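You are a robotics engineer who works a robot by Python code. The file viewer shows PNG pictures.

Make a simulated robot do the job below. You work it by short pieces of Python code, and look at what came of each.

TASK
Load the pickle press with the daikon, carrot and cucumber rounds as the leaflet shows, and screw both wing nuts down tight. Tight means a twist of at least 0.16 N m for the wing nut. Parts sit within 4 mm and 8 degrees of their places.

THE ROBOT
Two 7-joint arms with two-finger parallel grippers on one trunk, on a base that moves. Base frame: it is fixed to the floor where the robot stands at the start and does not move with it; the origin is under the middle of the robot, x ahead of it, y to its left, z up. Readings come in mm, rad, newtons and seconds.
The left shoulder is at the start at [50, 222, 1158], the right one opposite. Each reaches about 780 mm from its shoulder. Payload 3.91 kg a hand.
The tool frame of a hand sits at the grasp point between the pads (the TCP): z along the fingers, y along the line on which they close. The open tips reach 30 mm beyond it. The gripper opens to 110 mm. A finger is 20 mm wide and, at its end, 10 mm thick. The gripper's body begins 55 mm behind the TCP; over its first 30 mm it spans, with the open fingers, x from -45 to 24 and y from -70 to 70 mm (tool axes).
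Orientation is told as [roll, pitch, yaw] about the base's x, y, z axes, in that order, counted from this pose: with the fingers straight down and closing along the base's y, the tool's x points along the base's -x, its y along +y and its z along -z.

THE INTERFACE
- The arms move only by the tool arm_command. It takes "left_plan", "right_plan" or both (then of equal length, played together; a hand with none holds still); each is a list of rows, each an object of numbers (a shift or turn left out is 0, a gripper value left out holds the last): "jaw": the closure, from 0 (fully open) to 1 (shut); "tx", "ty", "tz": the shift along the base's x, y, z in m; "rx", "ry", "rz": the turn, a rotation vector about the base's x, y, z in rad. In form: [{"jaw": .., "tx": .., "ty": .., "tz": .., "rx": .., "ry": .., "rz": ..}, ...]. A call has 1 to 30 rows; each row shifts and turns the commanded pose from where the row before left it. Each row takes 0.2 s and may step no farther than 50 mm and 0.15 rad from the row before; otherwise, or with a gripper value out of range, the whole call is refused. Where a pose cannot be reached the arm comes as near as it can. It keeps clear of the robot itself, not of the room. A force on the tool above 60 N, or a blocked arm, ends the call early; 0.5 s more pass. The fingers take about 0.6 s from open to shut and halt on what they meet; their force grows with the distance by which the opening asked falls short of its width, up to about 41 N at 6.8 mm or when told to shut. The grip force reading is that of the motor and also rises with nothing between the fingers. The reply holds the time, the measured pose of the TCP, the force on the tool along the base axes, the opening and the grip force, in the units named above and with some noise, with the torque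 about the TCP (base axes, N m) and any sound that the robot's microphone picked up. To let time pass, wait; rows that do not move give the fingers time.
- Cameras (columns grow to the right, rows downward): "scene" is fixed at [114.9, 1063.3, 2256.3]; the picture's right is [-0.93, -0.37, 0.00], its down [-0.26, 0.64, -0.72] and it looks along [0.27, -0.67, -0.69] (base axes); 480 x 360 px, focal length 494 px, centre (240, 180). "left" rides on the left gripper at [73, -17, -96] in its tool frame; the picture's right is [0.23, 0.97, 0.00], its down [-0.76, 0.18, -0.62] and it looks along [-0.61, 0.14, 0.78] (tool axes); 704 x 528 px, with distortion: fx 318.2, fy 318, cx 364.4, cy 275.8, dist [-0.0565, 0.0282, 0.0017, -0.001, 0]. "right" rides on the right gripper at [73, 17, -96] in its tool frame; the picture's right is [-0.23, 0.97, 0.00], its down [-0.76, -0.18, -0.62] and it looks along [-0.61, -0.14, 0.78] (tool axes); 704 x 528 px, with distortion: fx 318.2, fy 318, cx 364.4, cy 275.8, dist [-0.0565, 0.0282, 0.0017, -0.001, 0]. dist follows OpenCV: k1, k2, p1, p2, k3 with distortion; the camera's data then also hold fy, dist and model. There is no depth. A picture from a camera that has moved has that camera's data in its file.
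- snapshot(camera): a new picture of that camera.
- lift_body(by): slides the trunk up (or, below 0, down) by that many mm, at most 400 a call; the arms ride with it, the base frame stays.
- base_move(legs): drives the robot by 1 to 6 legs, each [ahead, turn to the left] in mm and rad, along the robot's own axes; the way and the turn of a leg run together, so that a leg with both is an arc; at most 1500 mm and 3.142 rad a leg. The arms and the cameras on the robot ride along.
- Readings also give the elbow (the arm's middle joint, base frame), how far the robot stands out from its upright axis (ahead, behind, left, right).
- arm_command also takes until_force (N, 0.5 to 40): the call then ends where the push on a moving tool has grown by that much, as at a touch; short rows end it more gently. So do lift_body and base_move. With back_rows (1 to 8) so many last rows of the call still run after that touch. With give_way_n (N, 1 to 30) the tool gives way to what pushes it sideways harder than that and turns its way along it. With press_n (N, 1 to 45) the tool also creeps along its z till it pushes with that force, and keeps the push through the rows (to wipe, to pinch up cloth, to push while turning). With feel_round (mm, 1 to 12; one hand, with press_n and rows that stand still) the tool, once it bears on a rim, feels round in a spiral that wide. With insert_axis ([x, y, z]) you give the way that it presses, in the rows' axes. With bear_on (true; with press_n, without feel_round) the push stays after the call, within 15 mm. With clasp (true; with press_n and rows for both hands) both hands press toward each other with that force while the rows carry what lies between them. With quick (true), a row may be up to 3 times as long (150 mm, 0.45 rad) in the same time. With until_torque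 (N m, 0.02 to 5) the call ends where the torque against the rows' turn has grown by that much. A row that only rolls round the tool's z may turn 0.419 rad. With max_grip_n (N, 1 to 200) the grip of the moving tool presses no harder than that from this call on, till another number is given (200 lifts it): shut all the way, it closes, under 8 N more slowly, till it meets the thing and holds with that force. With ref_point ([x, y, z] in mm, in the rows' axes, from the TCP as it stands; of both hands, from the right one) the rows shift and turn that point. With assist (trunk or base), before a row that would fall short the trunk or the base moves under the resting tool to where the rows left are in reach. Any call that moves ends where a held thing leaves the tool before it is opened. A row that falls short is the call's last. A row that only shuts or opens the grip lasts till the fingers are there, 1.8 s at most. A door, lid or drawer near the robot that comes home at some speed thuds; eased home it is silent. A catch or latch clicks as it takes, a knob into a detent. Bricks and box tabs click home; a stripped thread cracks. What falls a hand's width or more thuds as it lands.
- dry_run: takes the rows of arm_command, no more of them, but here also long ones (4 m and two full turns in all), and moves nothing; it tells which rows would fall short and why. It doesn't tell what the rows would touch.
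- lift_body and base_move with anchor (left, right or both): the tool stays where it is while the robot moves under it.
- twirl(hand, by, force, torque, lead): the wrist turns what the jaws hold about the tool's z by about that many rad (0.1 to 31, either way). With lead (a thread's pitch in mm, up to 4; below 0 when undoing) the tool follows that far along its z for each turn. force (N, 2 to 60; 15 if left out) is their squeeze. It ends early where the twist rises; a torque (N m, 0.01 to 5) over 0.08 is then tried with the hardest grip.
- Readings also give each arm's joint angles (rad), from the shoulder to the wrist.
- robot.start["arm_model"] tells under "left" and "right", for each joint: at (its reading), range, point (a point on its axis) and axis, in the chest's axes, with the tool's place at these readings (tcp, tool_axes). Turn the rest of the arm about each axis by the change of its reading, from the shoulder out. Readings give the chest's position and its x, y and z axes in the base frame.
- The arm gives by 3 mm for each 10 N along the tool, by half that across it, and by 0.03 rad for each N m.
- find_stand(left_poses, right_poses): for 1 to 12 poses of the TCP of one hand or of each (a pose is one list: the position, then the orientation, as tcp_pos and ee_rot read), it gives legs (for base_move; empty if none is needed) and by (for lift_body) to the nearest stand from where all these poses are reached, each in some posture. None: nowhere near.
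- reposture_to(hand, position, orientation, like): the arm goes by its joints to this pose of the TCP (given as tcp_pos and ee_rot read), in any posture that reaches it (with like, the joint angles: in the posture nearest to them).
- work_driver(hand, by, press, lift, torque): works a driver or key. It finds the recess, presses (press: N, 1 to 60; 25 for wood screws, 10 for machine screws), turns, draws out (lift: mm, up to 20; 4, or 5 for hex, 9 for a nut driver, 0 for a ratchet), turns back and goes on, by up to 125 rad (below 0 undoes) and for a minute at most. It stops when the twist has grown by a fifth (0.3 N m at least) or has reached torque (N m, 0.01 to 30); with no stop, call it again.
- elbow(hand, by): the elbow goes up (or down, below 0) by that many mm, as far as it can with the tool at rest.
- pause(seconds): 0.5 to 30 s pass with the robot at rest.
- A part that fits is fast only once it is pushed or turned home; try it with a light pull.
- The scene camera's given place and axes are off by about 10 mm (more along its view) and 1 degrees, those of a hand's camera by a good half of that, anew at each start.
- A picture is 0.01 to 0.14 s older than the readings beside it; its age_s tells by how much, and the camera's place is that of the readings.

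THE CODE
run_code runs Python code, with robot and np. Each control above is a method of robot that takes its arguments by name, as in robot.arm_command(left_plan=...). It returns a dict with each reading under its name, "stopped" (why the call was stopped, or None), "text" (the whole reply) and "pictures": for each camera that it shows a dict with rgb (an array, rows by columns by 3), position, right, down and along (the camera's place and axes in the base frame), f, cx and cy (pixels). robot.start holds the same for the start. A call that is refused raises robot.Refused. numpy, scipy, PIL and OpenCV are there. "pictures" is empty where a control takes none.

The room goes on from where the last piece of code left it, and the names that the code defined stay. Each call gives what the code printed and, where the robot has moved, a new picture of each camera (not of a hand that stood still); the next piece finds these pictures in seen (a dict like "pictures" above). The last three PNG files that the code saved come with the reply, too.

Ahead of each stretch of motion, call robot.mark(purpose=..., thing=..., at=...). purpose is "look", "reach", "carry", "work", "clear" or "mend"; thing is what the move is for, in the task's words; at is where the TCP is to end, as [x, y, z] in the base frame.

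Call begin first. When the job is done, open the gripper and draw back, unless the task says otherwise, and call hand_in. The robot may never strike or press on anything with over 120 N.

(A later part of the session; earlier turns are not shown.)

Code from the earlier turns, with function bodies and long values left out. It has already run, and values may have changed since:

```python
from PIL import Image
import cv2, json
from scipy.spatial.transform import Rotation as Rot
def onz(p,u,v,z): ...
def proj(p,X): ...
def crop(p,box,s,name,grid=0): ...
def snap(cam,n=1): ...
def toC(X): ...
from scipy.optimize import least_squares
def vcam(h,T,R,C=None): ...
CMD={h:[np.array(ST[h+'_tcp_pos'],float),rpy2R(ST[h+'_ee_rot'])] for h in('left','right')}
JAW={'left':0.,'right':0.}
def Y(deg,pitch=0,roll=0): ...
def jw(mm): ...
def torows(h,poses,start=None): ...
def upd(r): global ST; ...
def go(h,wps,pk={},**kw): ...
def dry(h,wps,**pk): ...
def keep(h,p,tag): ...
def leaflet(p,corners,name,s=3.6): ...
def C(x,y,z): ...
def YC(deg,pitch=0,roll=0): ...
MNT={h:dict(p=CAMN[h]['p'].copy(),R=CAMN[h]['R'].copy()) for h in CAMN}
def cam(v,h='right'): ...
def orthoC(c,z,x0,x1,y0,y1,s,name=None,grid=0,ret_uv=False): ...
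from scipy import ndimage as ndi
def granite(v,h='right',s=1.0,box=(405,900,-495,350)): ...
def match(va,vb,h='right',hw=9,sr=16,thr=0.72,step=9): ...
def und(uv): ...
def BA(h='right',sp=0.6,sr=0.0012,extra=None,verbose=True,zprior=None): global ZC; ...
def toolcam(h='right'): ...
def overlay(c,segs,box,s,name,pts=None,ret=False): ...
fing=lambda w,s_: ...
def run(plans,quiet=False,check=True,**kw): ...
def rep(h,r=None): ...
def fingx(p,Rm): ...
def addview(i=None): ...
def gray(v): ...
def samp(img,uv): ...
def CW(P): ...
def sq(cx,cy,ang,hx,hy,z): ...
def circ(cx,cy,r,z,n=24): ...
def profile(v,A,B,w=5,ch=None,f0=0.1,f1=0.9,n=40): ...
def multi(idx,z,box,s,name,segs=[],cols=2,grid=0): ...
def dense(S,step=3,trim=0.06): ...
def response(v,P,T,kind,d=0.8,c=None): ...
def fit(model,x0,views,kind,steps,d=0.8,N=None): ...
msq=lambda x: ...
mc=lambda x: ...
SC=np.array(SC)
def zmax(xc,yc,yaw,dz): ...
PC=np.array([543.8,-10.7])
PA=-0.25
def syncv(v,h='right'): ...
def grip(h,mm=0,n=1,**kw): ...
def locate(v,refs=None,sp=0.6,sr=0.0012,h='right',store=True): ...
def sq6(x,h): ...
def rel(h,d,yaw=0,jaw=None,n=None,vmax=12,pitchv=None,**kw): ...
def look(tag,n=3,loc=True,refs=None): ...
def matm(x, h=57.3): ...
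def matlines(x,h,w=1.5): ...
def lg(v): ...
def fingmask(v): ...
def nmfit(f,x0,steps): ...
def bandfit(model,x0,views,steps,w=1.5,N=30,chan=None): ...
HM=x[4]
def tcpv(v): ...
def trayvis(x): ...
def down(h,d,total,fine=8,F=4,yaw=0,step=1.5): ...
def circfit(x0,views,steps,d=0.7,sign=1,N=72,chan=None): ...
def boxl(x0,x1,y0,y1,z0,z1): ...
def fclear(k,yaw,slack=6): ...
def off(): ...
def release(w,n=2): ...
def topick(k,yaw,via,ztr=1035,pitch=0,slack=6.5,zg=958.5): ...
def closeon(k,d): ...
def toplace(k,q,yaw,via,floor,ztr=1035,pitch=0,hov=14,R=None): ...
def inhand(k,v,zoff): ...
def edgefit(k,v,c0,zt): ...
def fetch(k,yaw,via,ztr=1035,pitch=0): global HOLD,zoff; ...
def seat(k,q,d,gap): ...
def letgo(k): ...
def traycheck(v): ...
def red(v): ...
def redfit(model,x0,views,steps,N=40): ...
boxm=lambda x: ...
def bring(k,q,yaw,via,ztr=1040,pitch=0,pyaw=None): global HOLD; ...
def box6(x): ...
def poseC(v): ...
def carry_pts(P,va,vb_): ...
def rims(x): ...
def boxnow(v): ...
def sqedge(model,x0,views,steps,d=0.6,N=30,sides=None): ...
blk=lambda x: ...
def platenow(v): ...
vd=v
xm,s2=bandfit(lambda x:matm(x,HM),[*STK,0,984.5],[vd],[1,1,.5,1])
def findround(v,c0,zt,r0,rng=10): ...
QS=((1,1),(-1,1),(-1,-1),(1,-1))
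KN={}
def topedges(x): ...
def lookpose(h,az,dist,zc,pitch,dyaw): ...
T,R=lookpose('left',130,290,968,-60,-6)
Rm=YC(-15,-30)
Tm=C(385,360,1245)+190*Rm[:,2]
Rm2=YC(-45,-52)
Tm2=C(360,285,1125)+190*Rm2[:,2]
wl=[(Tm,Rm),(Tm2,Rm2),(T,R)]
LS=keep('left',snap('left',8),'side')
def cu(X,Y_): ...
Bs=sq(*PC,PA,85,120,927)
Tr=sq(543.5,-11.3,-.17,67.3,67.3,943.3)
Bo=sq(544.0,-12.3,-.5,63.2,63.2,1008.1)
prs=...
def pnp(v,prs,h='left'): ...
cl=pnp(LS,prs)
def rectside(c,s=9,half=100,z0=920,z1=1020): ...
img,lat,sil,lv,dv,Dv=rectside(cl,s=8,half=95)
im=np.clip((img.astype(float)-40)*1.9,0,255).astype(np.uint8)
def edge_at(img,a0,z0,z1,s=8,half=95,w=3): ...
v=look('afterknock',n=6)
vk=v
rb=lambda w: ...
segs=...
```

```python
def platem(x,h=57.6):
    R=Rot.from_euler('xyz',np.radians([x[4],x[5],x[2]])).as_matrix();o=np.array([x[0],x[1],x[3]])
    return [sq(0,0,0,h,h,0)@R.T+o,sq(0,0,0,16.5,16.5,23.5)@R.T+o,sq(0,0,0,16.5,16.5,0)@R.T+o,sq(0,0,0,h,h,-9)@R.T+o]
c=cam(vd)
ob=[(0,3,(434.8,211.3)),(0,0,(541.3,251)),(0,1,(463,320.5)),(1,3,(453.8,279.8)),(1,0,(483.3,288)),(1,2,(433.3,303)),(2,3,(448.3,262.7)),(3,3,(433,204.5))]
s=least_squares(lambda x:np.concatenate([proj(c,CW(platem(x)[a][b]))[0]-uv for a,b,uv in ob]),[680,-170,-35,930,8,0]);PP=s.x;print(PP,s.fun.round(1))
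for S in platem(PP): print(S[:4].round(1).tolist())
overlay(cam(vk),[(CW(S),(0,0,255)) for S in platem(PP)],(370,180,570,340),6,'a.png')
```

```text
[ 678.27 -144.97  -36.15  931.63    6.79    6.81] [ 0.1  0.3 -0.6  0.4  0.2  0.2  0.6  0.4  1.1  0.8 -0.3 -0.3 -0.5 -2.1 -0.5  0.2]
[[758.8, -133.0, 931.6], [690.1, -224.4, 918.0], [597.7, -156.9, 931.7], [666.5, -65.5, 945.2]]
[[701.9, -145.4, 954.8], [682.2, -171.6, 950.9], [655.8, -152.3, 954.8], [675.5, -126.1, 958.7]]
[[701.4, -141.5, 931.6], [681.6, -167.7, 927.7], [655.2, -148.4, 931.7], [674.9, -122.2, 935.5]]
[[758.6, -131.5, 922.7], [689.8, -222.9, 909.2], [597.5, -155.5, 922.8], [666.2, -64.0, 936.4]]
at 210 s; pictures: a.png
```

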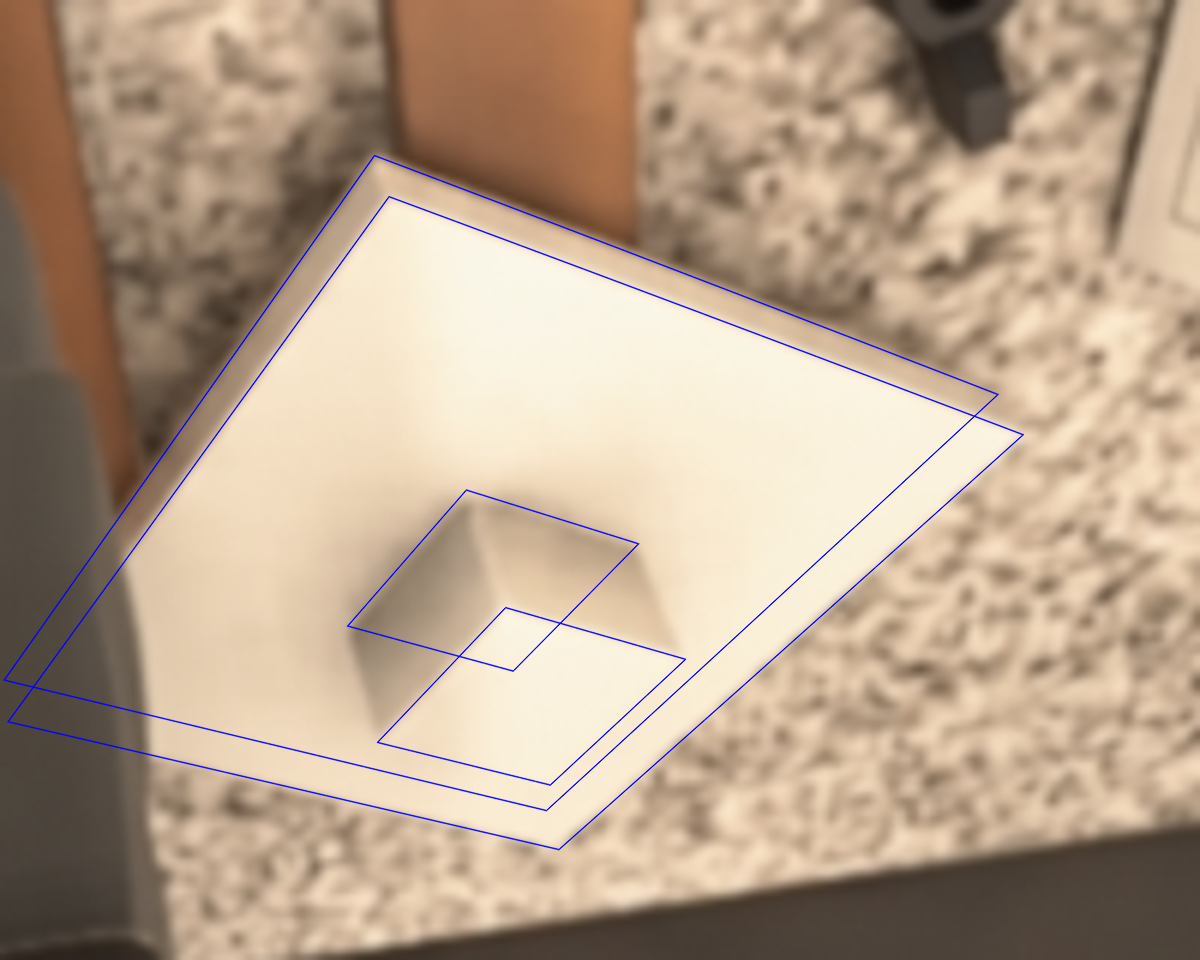

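```python
syncv(vk);JAW['right']=1.0
robot.mark(purpose="mend",thing="box",at=C(482.1,-19,1022).tolist())
r=go('right',[(C(482.1,-19,1068),YC(-90.4),jw(13)),(C(482.1,-19,1043),)],pk=dict(blend=20))
v=look('box2');t=tcpv(v);print(t)
def boxedges(x): return [sq(x[0],x[1],x[2],61.7,61.7,x[3])]
xb,s_=bandfit(boxedges,[543.8,-12.6,-.4,1008.1],[v,vk],[1,1,.5,0],w=1.5,chan=lambda w:np.log(gray(w)[...,0]+5)-0.3*np.log(gray(w)[...,2]+5));print('box',xb,s_)
segs=[(CW(S),(0,255,255)) for S in [sq(543.8,-12.6,-.4,h,h,z) for h,z in ((63.2,1008.1),(60.2,1008.1),(60.2,1003.3))]]
overlay(cam(v),segs,(270,0,704,345),3.4,'a.png')
```

```text
right: t=212.0 tcpC=[482.5, -19.3, 1042.5] cmdC=[482.1, -19.0, 1043.0] rotC=[0.2, 0.1, -90.3] FC=[-0.9, 0.4, -0.2] TC=[-0.01, -0.02, 0.01] w=13.1 gf=0.0 q=[1.92, 1.23, -1.84, 2.42, -1.46, 1.52, 0.0] elbC=[459.0, -309.0, 1245.0] chestz=1211.5 stop=None
located 187 dT C [ 0.89 -0.32  1.31] dR [-0.01 -0.04  0.04] res 0.2
[ 483.36  -19.66 1043.81]
box [ 543.95  -12.58   -0.51 1008.1 ] 0.5069
at 212 s; pictures: scene, right, a.png
```

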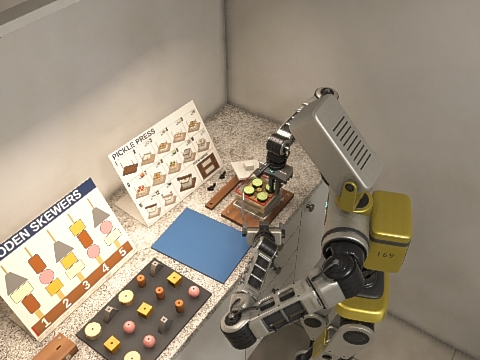

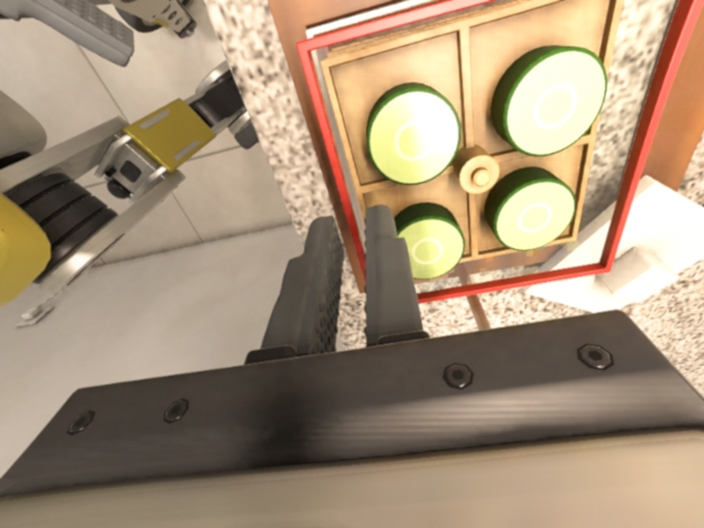

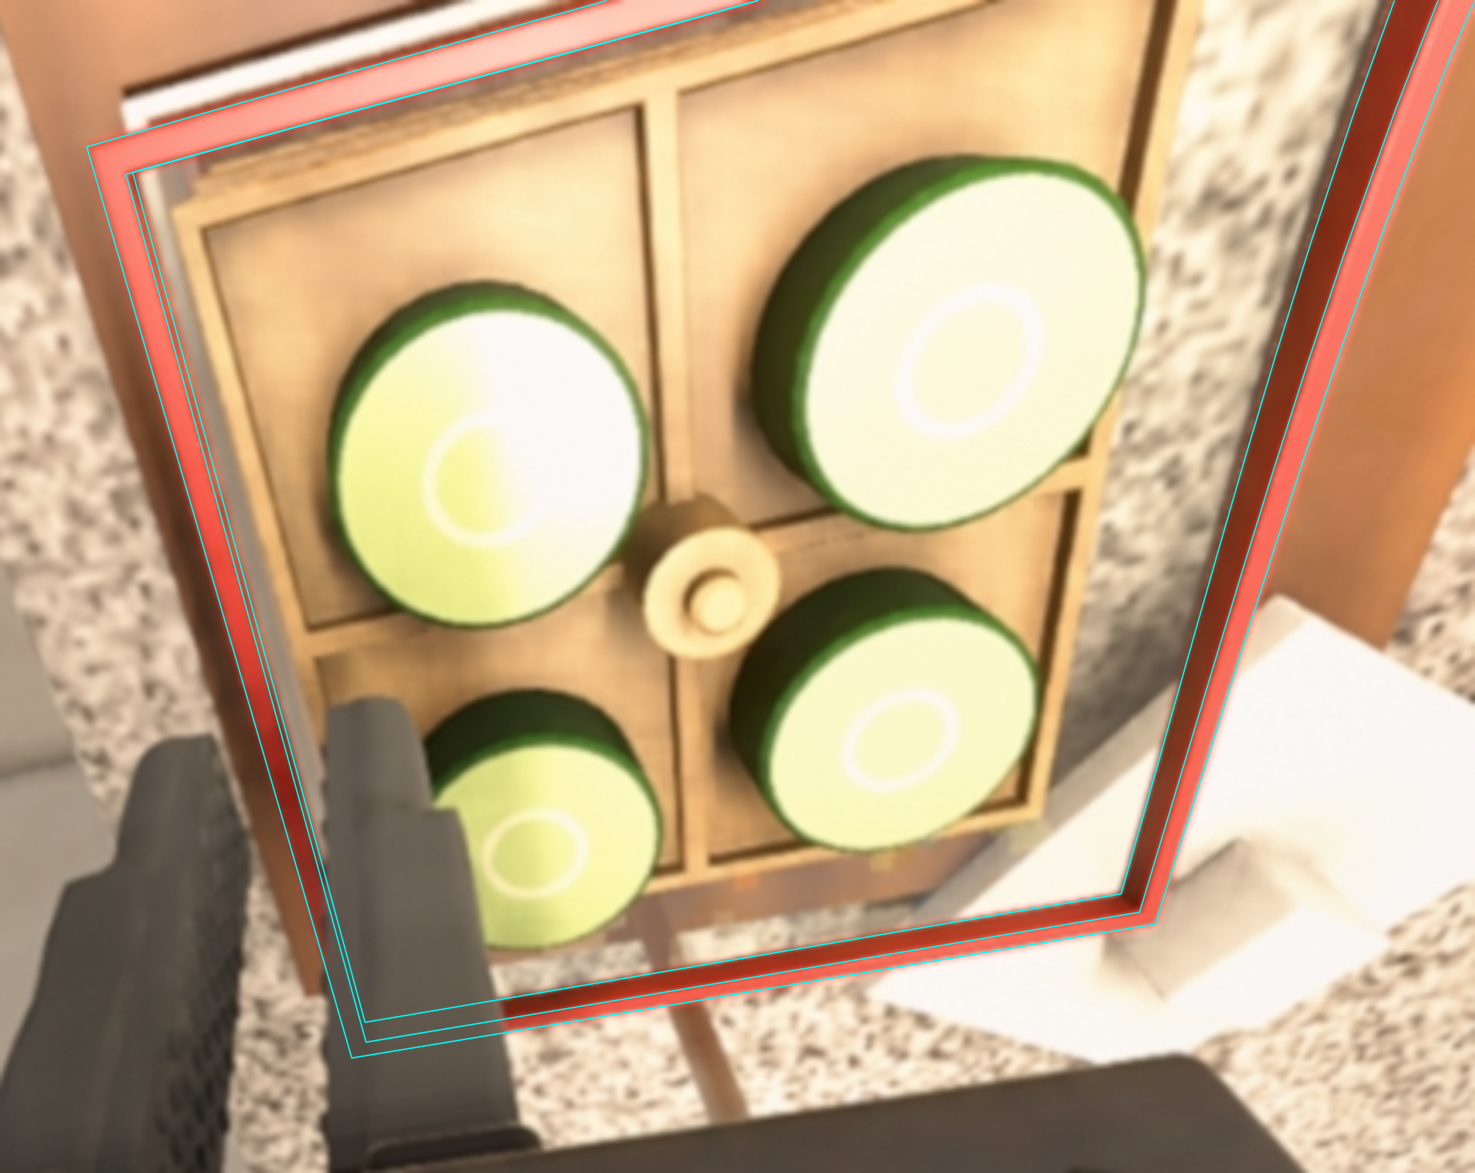

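```python
r=rel('right',(-1.5,0,-21),yaw=-0.1,jaw=jw(9),n=3,quiet=True)
v=look('box2pre');t=tcpv(v);print(t)
r=grip('right',0,max_grip_n=200)
vb=look('box2grip');tb=tcpv(vb);print(tb)
assert 1<r['right_grip_width']<5.5
B0=[543.8+tb[0]-482.1,-12.6,-.45]
p,R=CMD['right']
r=run({'right':[(p+C(0,0,z),R,1) for z in (2,5,10,15,20,25,30,35,40,45,50,55,60,65,70,76,84,93)]},until_force=6)
v=look('box2up');t=tcpv(v)
xm,s2=bandfit(lambda x:matm(x,HM),[542.7,-13.1,.6,984.6],[v],[1,1,.5,1]);print('mat',xm,s2,t)
LS2=keep('left',snap('left',8),'side2')
Image.fromarray(LS2['rgb'][140:310,240:490][::-1,::-1]).resize((1500,1020),Image.BICUBIC).save('a.png')
```

```text
located 133 dT C [ 0.65  0.63 -0.56] dR [0.03 0.01 0.04] res 0.17
[ 481.05  -20.01 1022.74]
right: t=213.5 tcpC=[480.3, -20.6, 1023.3] cmdC=[480.6, -19.0, 1022.0] rotC=[0.2, 0.2, -90.3] FC=[0.2, 0.4, 0.7] TC=[-0.03, 0.08, -0.05] w=2.1 gf=40.2 q=[1.86, 1.23, -1.88, 2.43, -1.54, 1.47, 0.01] elbC=[460.0, -308.0, 1238.0] chestz=1211.5 stop=None
located 134 dT C [ 0.69  0.66 -0.57] dR [0.06 0.01 0.01] res 0.15
[ 480.97  -19.91 1022.73]
right: t=217.8 tcpC=[479.3, -20.1, 1113.3] cmdC=[480.6, -19.0, 1115.0] rotC=[0.2, 0.2, -90.3] FC=[-0.4, 0.5, -2.8] TC=[0.03, 0.08, 0.01] w=2.1 gf=41.0 q=[2.09, 1.2, -1.74, 2.36, -1.21, 1.66, -0.01] elbC=[457.0, -306.0, 1269.0] chestz=1209.9 stop=None
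located 269 dT C [ 1.1  -0.04  0.47] dR [0.07 0.03 0.04] res 0.25
mat [542.25 -12.91   0.63 985.62] 0.2475 [ 480.45  -20.11 1113.77]
at 218 s; pictures: scene, right, a.png
```

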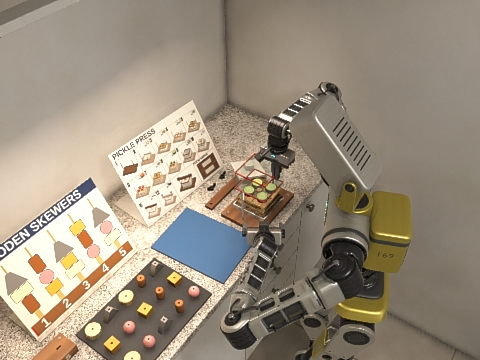

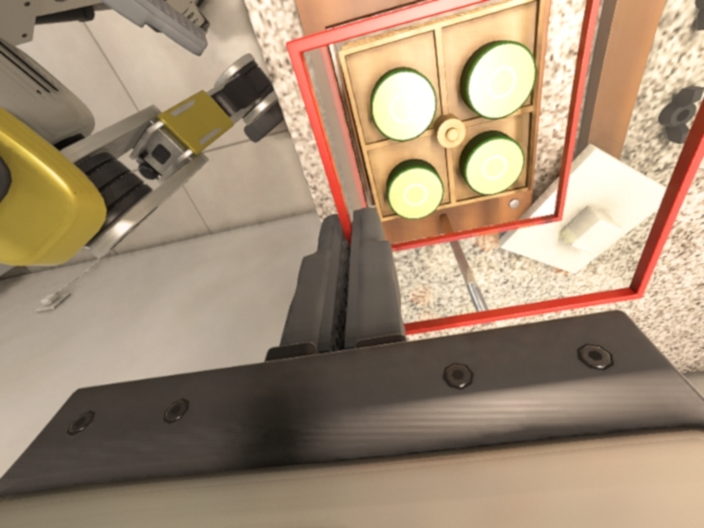

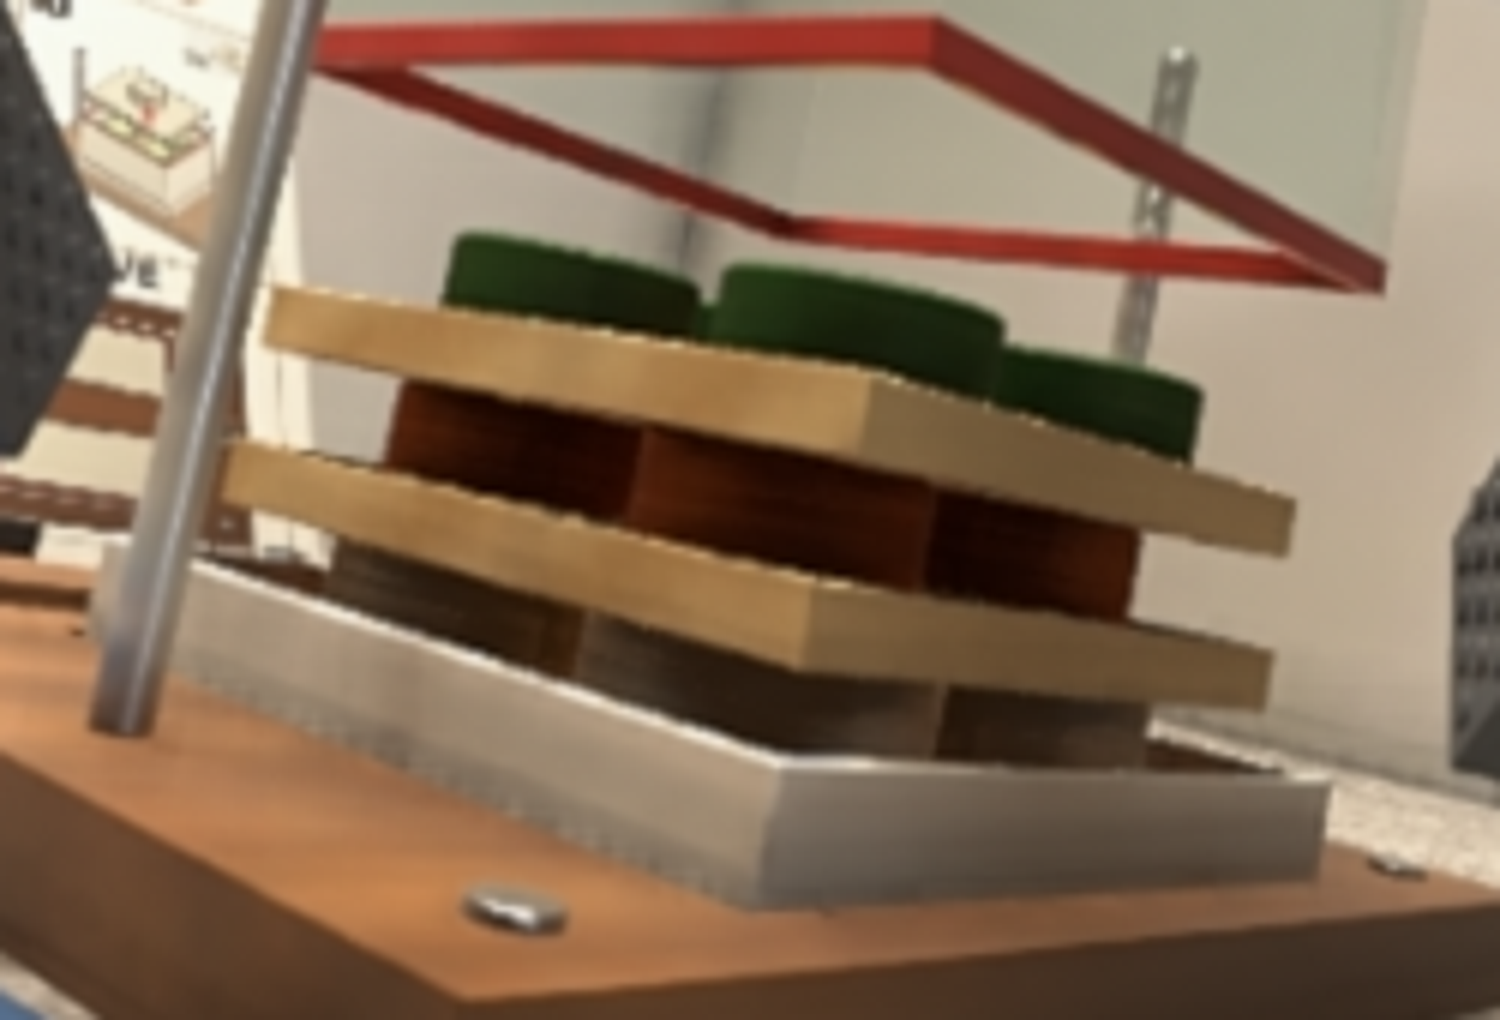

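```python
robot.mark(purpose="mend",thing="box",at=C(565,-325,1005).tolist())
zc=toC(CMD['right'][0])[2]+3
r=go('right',[(C(590,-19,zc),),(C(590,-250,zc),),(C(565,-325,1075),),(C(565,-325,1016),)],pk=dict(blend=22,vmax=36))
assert not r['bad']
r=down('right',(0,0),15,fine=9,F=4)
v=look('box2set',refs=[0,2,4,5]);print(tcpv(v));vset=v
```

```text
right: t=221.4 tcpC=[564.1, -325.9, 1014.6] cmdC=[565.0, -325.0, 1016.0] rotC=[0.2, 0.1, -90.3] FC=[1.1, 0.6, -1.9] TC=[-0.02, 0.07, -0.01] w=2.1 gf=41.3 q=[1.9, 1.94, -1.8, 1.84, -1.66, 1.68, -1.26] elbC=[283.0, -392.0, 1176.0] chestz=1209.9 stop=None
right: t=223.4 tcpC=[564.6, -325.0, 1004.9] cmdC=[564.6, -325.0, 1004.9] rotC=[0.2, 0.2, -90.3] FC=[0.3, -0.1, 0.0] TC=[-0.03, 0.08, -0.01] w=2.1 gf=41.2 q=[1.88, 1.93, -1.82, 1.84, -1.66, 1.63, -1.26] elbC=[283.0, -396.0, 1178.0] chestz=1209.8 stop=stopped in row 8 (right hand): the force on the tool changed by as much as was asked; the commanded pose now lies on the row's line, as far along as the tool got
   ["stopped in row 8 (right hand): the force on the tool changed by as much as was asked; the commanded pose now lies on the row's line, as far along as the tool got"]
located 437 dT C [0.39 0.93 0.59] dR [0.04 0.04 0.03] res 0.14
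[ 565.01 -324.03 1005.49]
at 223 s; pictures: scene, right
```

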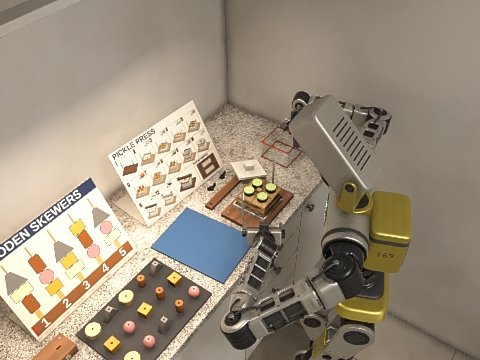

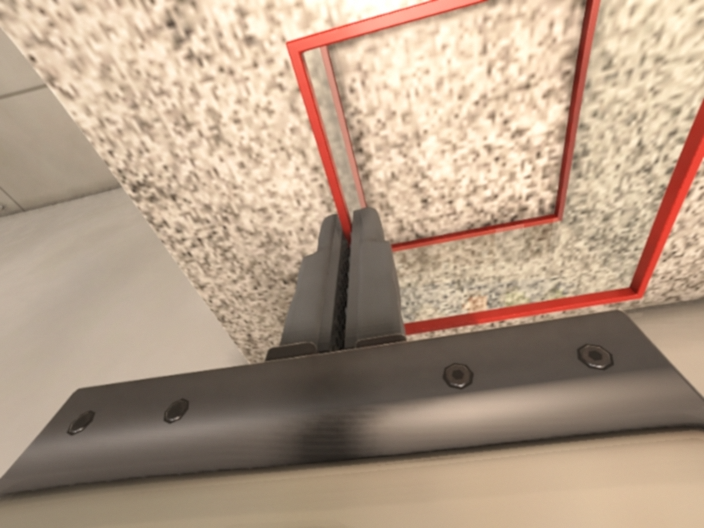

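```python
syncv(vset)
release(10)
robot.mark(purpose="look",thing="carrot rounds",at=C(641,-18,988).tolist())
p=toC(CMD['right'][0])
wps=[(C(p[0],p[1],1052),),(C(660,-200,1052),YC(-135,-5),jw(60)),(C(655,-30,1030),YC(-175,-18),jw(110)),(C(641,-18,988),YC(-180,-20))]
print(dry('right',wps,blend=24))
r=go('right',wps,pk=dict(blend=24))
v=look('farside',n=8);vf=v
a=np.clip(v['rgb'].astype(float)/255,0,1)**0.6*255
Image.fromarray(a.astype(np.uint8)[140:340,220:500][::-1,::-1]).resize((1540,1100),Image.BICUBIC).save('a.png')
```

```text
every row is in reach
right: t=227.7 tcpC=[643.6, -20.0, 986.2] cmdC=[641.0, -18.0, 988.0] rotC=[0.1, -19.9, 179.7] FC=[-0.1, 0.1, 0.8] TC=[0.03, -0.02, -0.04] w=109.2 gf=0.1 q=[1.63, 0.92, -1.82, 1.44, -1.23, 1.59, 0.89] elbC=[520.0, -229.0, 1220.0] chestz=1211.4 stop=None
located 34 dT C [-0.95  0.58 -0.06] dR [ 0.03 -0.    0.02] res 0.22
at 228 s; pictures: scene, right, a.png
```

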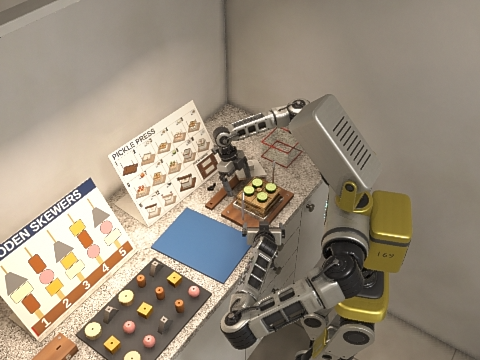

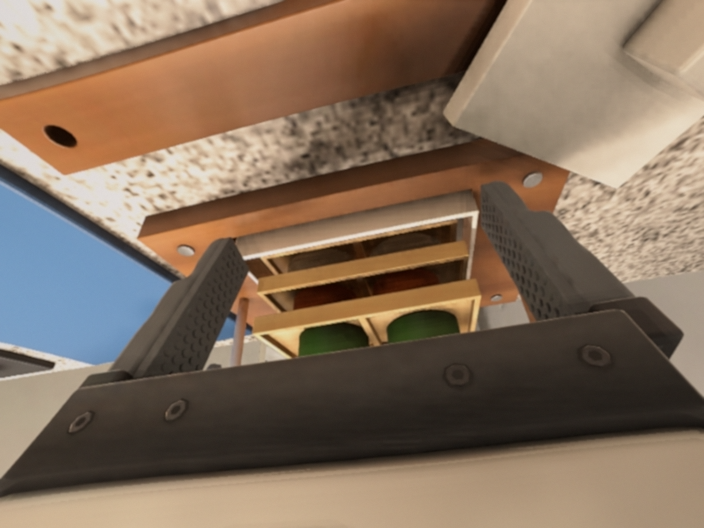

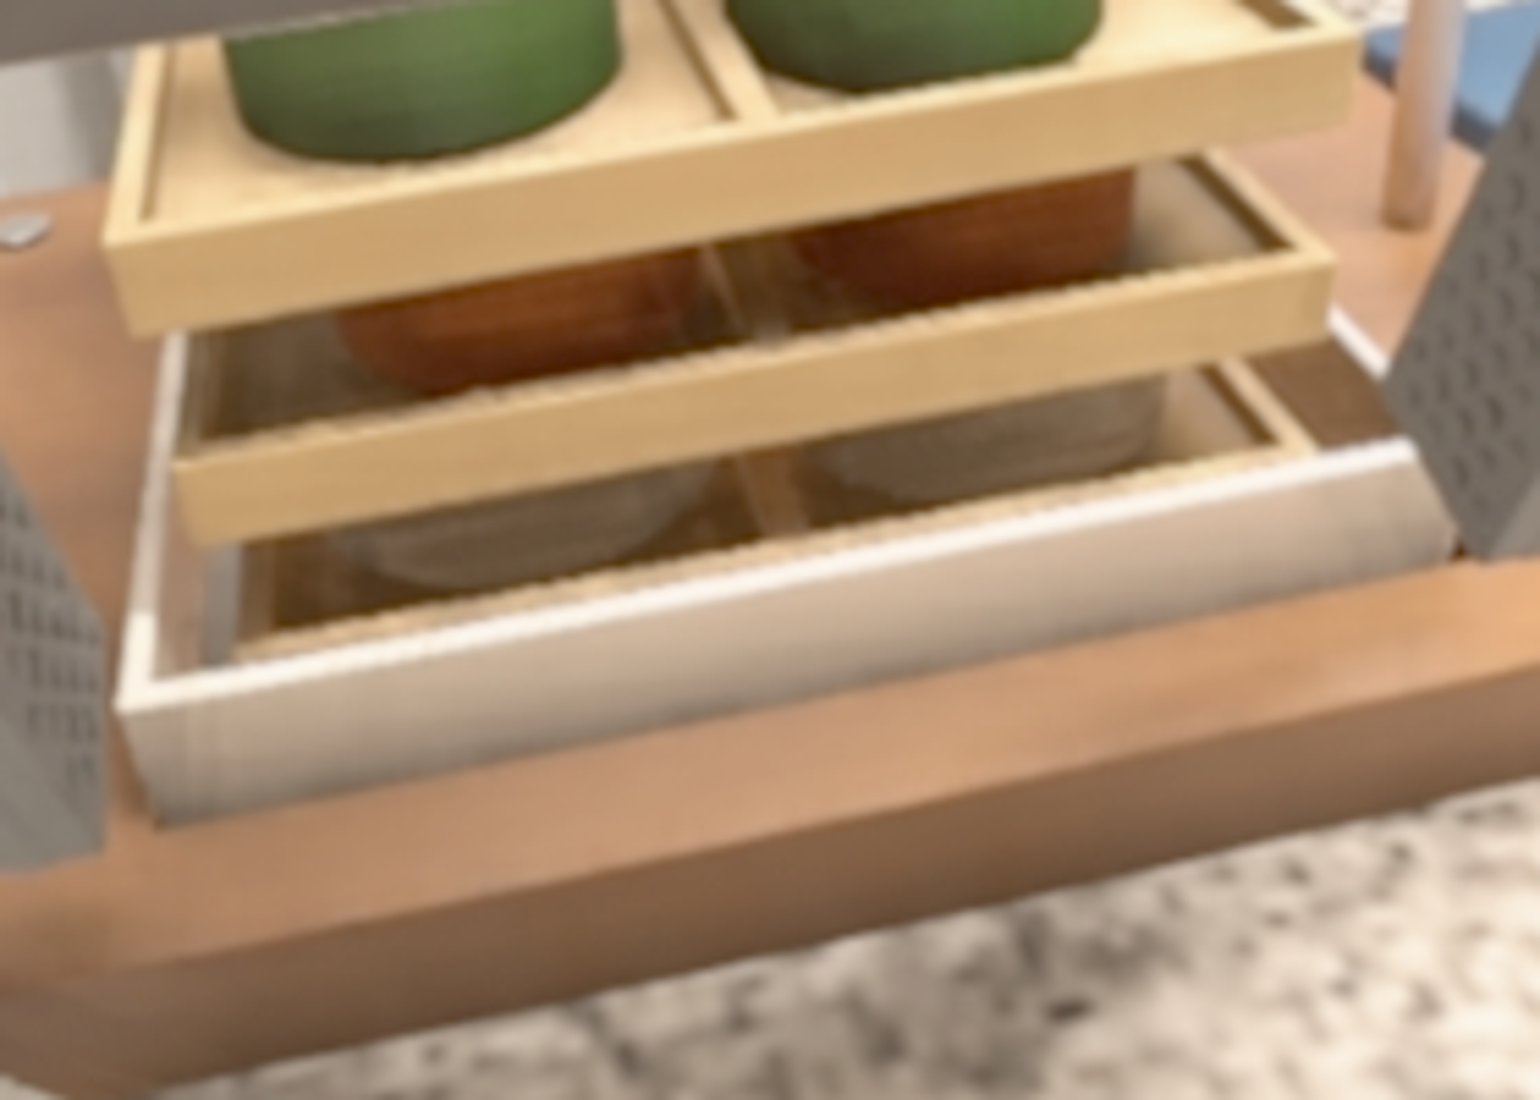

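```python
cf=cam(vf)
def cu2(X,Y_): return (499.5-(X+.5)/5.5,339.5-(Y_+.5)/5.5)
for nm,z,pts_ in (('mat3',984.6,[(106,240),(1357,33)]),('mat2',960.6,[(175,462),(1335,261)]),('tray',943.3,[(117,712)])):
    P=np.array([toC(onz(cf,*cu2(*p_),z)) for p_ in pts_]);print(nm,P[:,:2]-PC)
print('screws',circfit([*SC[2][:2],4.2,928.3],[vf],[1,1,.3,0],d=0.5)[0][:2]-SC[2][:2],circfit([*SC[3][:2],4.2,928.3],[vf],[1,1,.3,0],d=0.5)[0][:2]-SC[3][:2])
a=np.clip((vf['rgb'].astype(float)/255),0,1)**0.5*255;cb=dict(cf,rgb=a.astype(np.uint8))
def cyl(c0,r,z0,z1):
    cp=toC(cf['position'])[:2];d=np.array(c0)-cp;a0=np.arctan2(d[1],d[0]);b=np.arccos(r/np.linalg.norm(d));t=a0+np.pi+np.linspace(-b,b,25)
    arc=np.c_[c0[0]+r*np.cos(t),c0[1]+r*np.sin(t),np.full(25,z0)];return np.vstack([arc[0]+[0,0,z1-z0],arc,arc[-1]+[0,0,z1-z0]])
segs=[(CW(cyl(PC+28.1*np.array(q),19.7,958.6,966)),(0,255,255)) for q in ((1,1),(1,-1))]+[(CW(cyl(PC+28.1*np.array(q),24,934.6,940)),(255,255,0)) for q in ((1,1),(1,-1))]+[(CW(cyl(KN[q][:2],19.7,982.5,990)),(255,0,255)) for q in ((1,1),(1,-1))]
im=overlay(cb,segs,(240,205,490,345),6,None,ret=True);Image.fromarray(im[::-1,::-1]).save('a.png')
o=orthoC(cb,958.6,540,610,-85,65,10);o2=orthoC(cb,934.6,535,605,-85,65,10)
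for im_,rr,x1 in ((o,19.7,610),(o2,24,605)):
    for q in ((1,1),(1,-1)):
        c_=PC+28.1*np.array(q);cv2.circle(im_,(int((65-c_[1])*10),int((x1-c_[0])*10)),int(rr*10),(0,255,255),1)
Image.fromarray(np.vstack([o,o2])).save('b.png')
```

```text
mat3 [[ 57.57 -59.02]
 [ 57.02  54.16]]
mat2 [[ 55.92 -59.29]
 [ 57.69  54.26]]
tray [[ 68.44 -68.12]]
screws [-1.26  0.25] [-1.32 -0.2 ]
at 228 s; pictures: a.png, b.png
```

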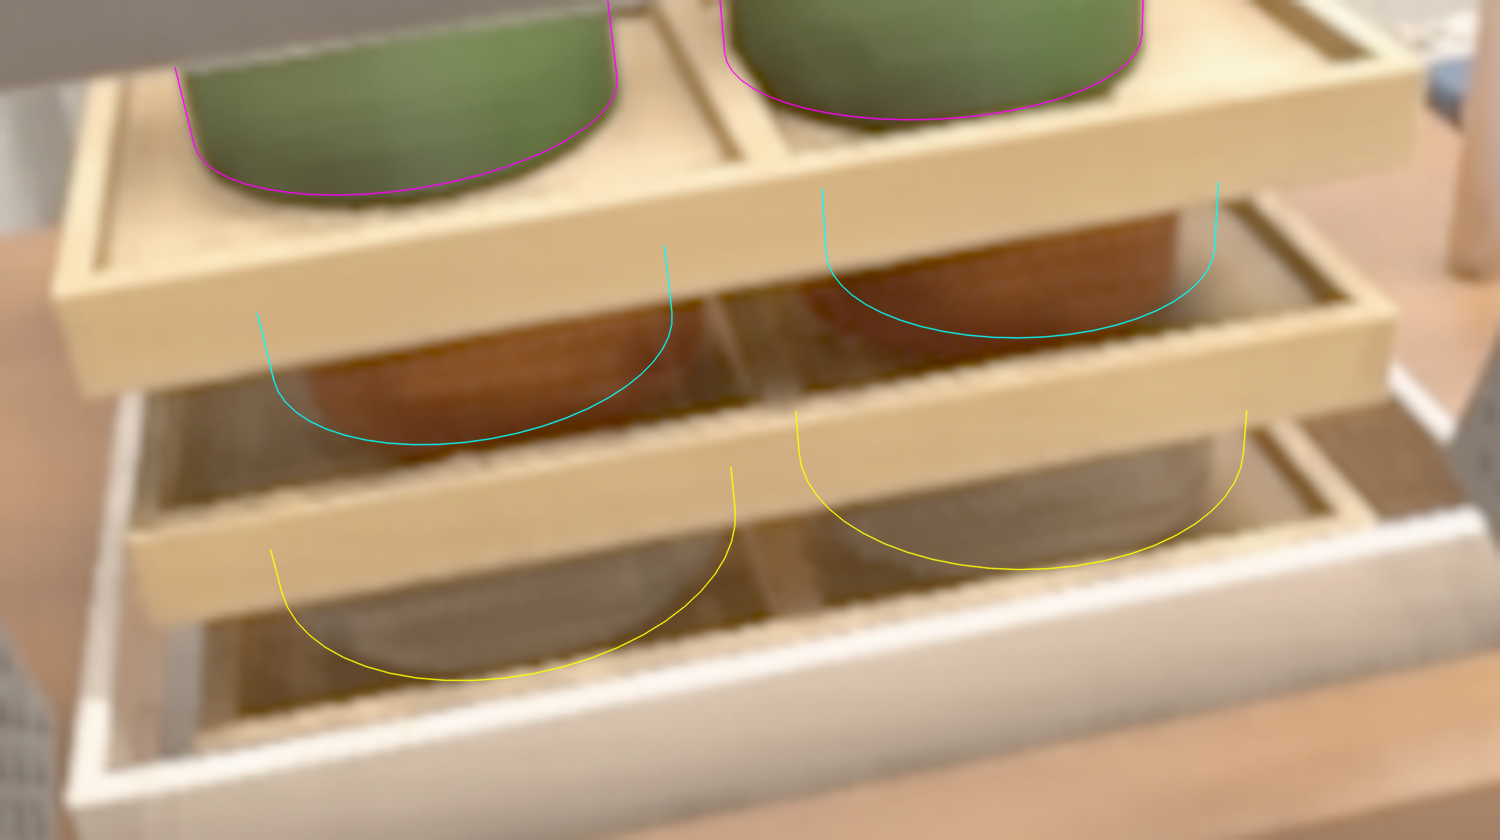

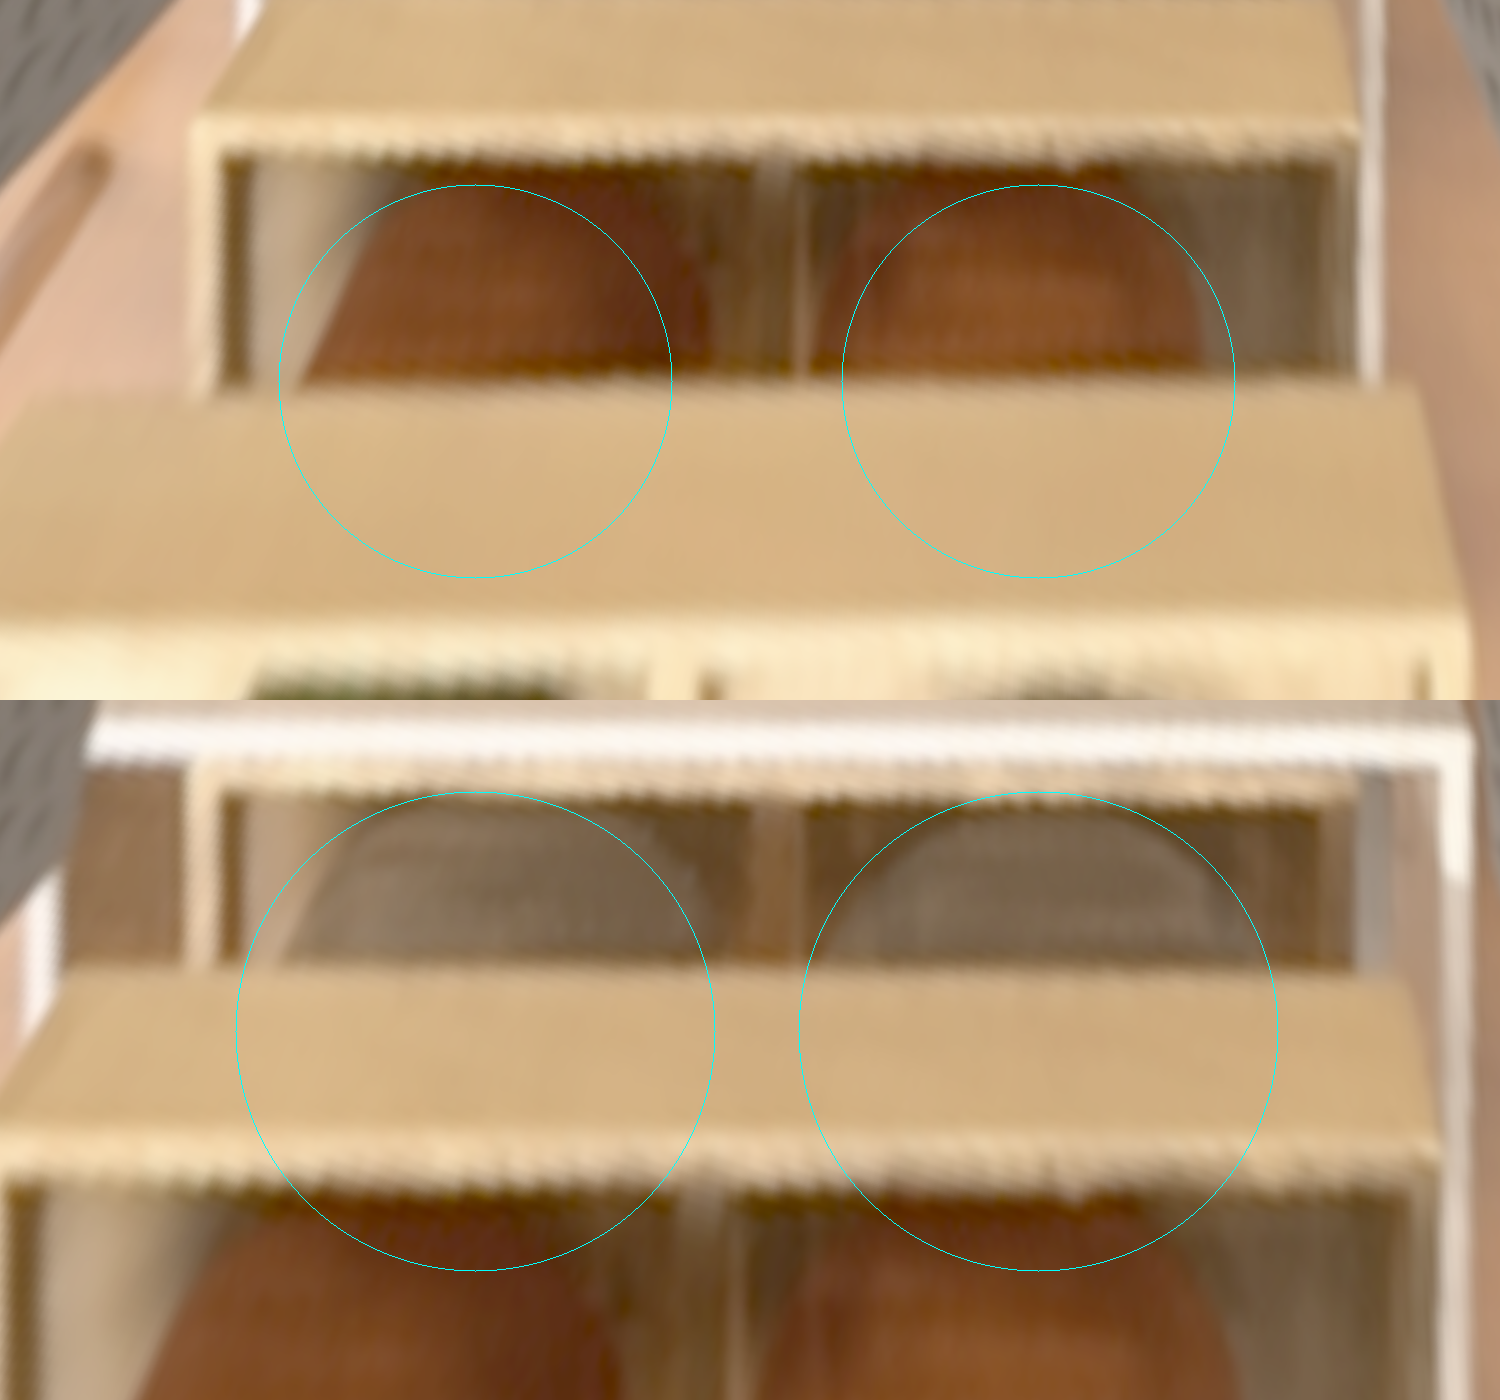

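```python
# refine far view on the base's features
def pickc(v,c0):
    x,s_=circfit(c0,[v],[1,1,.3,0],d=0.5);return proj(cam(v),CW([x[0],x[1],x[3]]))[0]
crop(vf,(120,120,600,330),3.2,'c.png',20)
def sideimg(c,s=10,half=75,z0=915,z1=1000,ref=PC):
    cp=toC(c['position']);A,Z=np.meshgrid(np.arange(-half*s,half*s)/s,z1-np.arange((z1-z0)*s)/s)
    P=np.stack([np.full(A.shape,PC[0]+28.1),PC[1]+A,Z],-1).reshape(-1,3);uv=proj(c,CW(P)).reshape(*A.shape,2).astype(np.float32)
    return cv2.remap(c['rgb'],uv[...,0],uv[...,1],cv2.INTER_CUBIC),cp
fi,cpf=sideimg(cf);print(cpf)
im=(np.clip(fi/255.,0,1)**0.5*255).astype(np.uint8)
for a_ in range(-70,71,10): cv2.putText(im,str(a_),(int((a_+75)*10)-10,840),0,0.45,(0,0,255),1);cv2.line(im,(int((a_+75)*10),815),(int((a_+75)*10),825),(0,0,255),1)
for z in range(920,1000,10): cv2.putText(im,str(z),(2,int((1000-z)*10)+4),0,0.45,(0,0,255),1)
Image.fromarray(im).save('a.png')
```

```text
[ 738.23  -39.98 1050.1 ]
at 228 s; pictures: c.png, a.png
```

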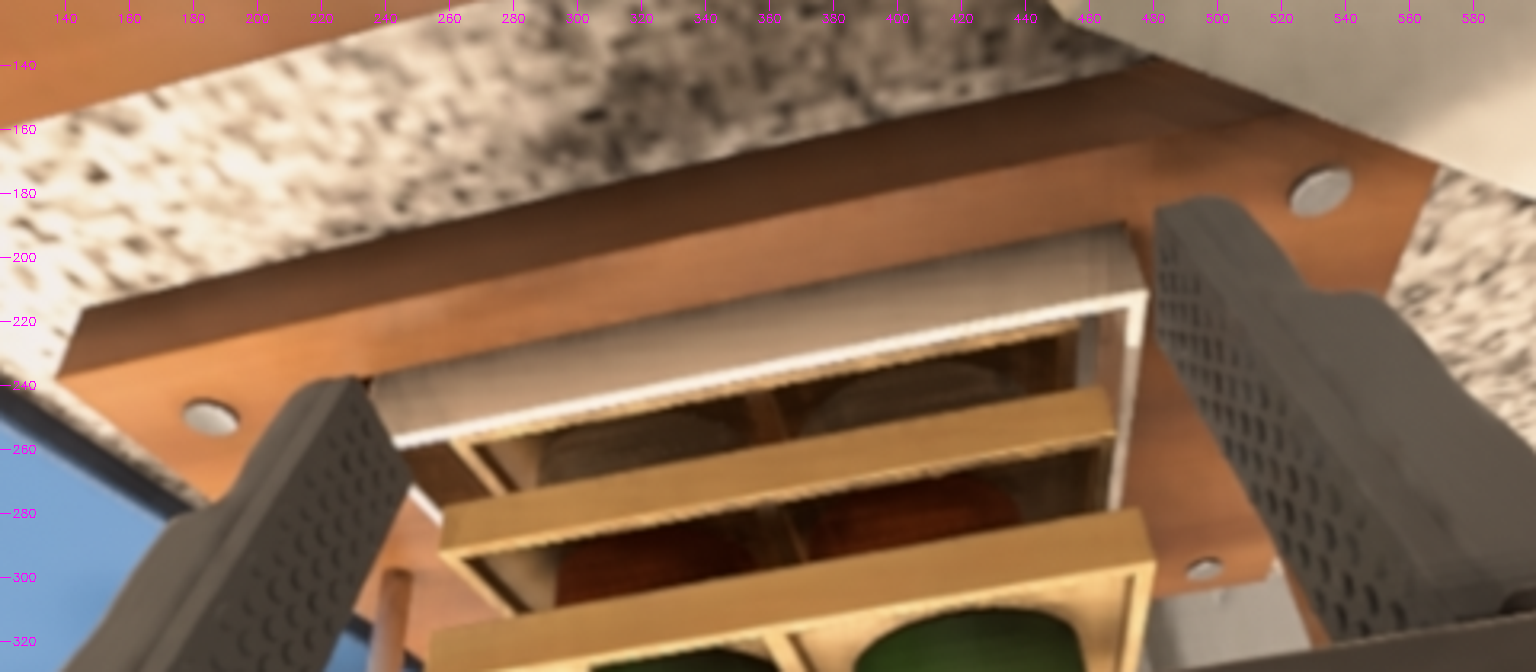

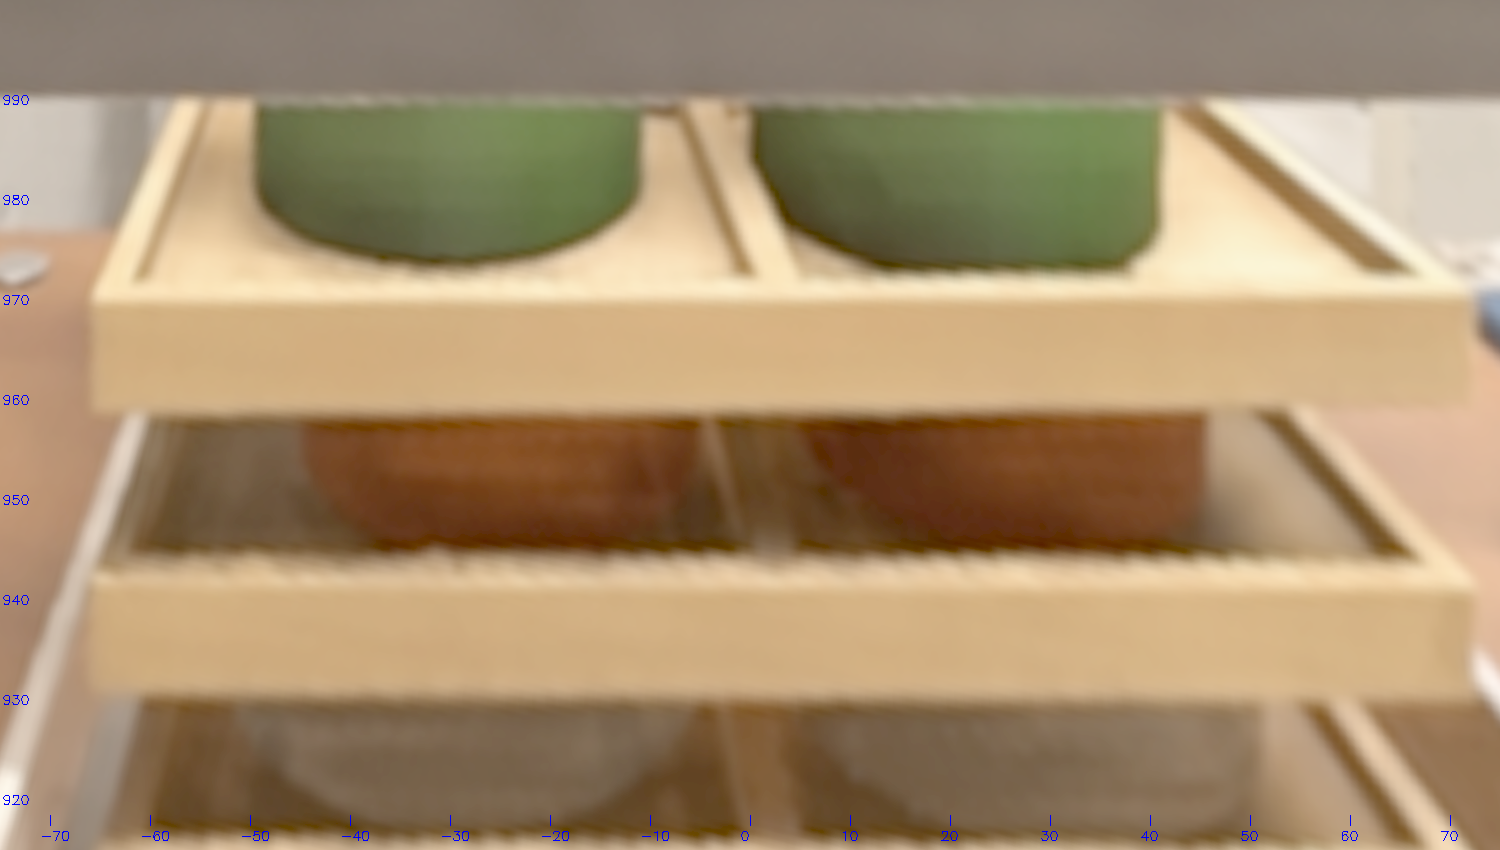

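```python
def silF(Q,r):
    d=np.array(Q)-cpf[:2];a=np.arctan2(d[1],-d[0]);b=np.arcsin(r/np.linalg.norm(d));return cpf[1]+np.tan([a-b,a+b])*(cpf[0]-PC[0]-28.1)-PC[1]
print('cuc check',silF(KN[(1,1)][:2],19.5),silF(KN[(1,-1)][:2],19.5),'seen 0.2 41.2 | -49.4 -11.0')
for nm,rs,eL,eF in (('carrot++',(19.4,19.9),-57.62,45.6),('daikon++',(23.6,24.1),-62.25,51.2)):
    for r_ in rs:
        s=least_squares(lambda x:[sil(x,r_)[0]-eL,silF(x,r_)[1]-eF],PC+28.1);print(nm,r_,s.x-PC-28.1)
for dx in (-2,0,2):
    s=least_squares(lambda x:silF([PC[0]+28.1+dx,x[0]],x[1])-[-45.0,-5.0],[PC[1]-28,19.5]);print('carrot+-',dx,s.x[0]-PC[1]+28.1,s.x[1])
def latF(Q): d=np.array(Q[:2])-cpf[:2];return cpf[1]+d[1]/-d[0]*(cpf[0]-PC[0]-28.1)-PC[1]
for nm,eF,eL in (('mat3',(-65.8,72.2),(-80.5,13.25,81.62)),('mat2',(-66.1,72.3),(-80.88,10.75,82.0))):
    def f(x):
        S=sq(x[0],x[1],x[2],x[3],x[3],0);return np.r_[np.array([lat(S[0]),lat(S[3]),lat(S[2])])-eL,np.array([latF(S[1]),latF(S[0])])-eF]
    s=least_squares(f,[542.5,-12,0,57.7]);print(nm,s.x[:2]-PC,s.x[2:],s.fun.round(2))
```

```text
cuc check [-0.4  40.68] [-49.68 -11.12] seen 0.2 41.2 | -49.4 -11.0
carrot++ 19.4 [ 2.53 -4.91]
carrot++ 19.9 [ 2.27 -5.34]
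daikon++ 23.6 [ 1.87 -4.02]
daikon++ 24.1 [ 1.6  -4.45]
carrot+- -2 3.0897655898026066 20.089264583566127
carrot+- 0 3.0390191241987345 19.850569010519152
carrot+- 2 2.9882726585948483 19.61187343747218
mat3 [-1.31 -2.59] [ 0.71 57.6 ] [ 0.44 -0.01 -0.01 -0.02  0.33]
mat2 [-1.4  -1.99] [-0.36 57.62] [ 0.61 -0.01 -0.01 -0.02  0.45]
at 228 s; pictures: none, as the robot has not moved
```

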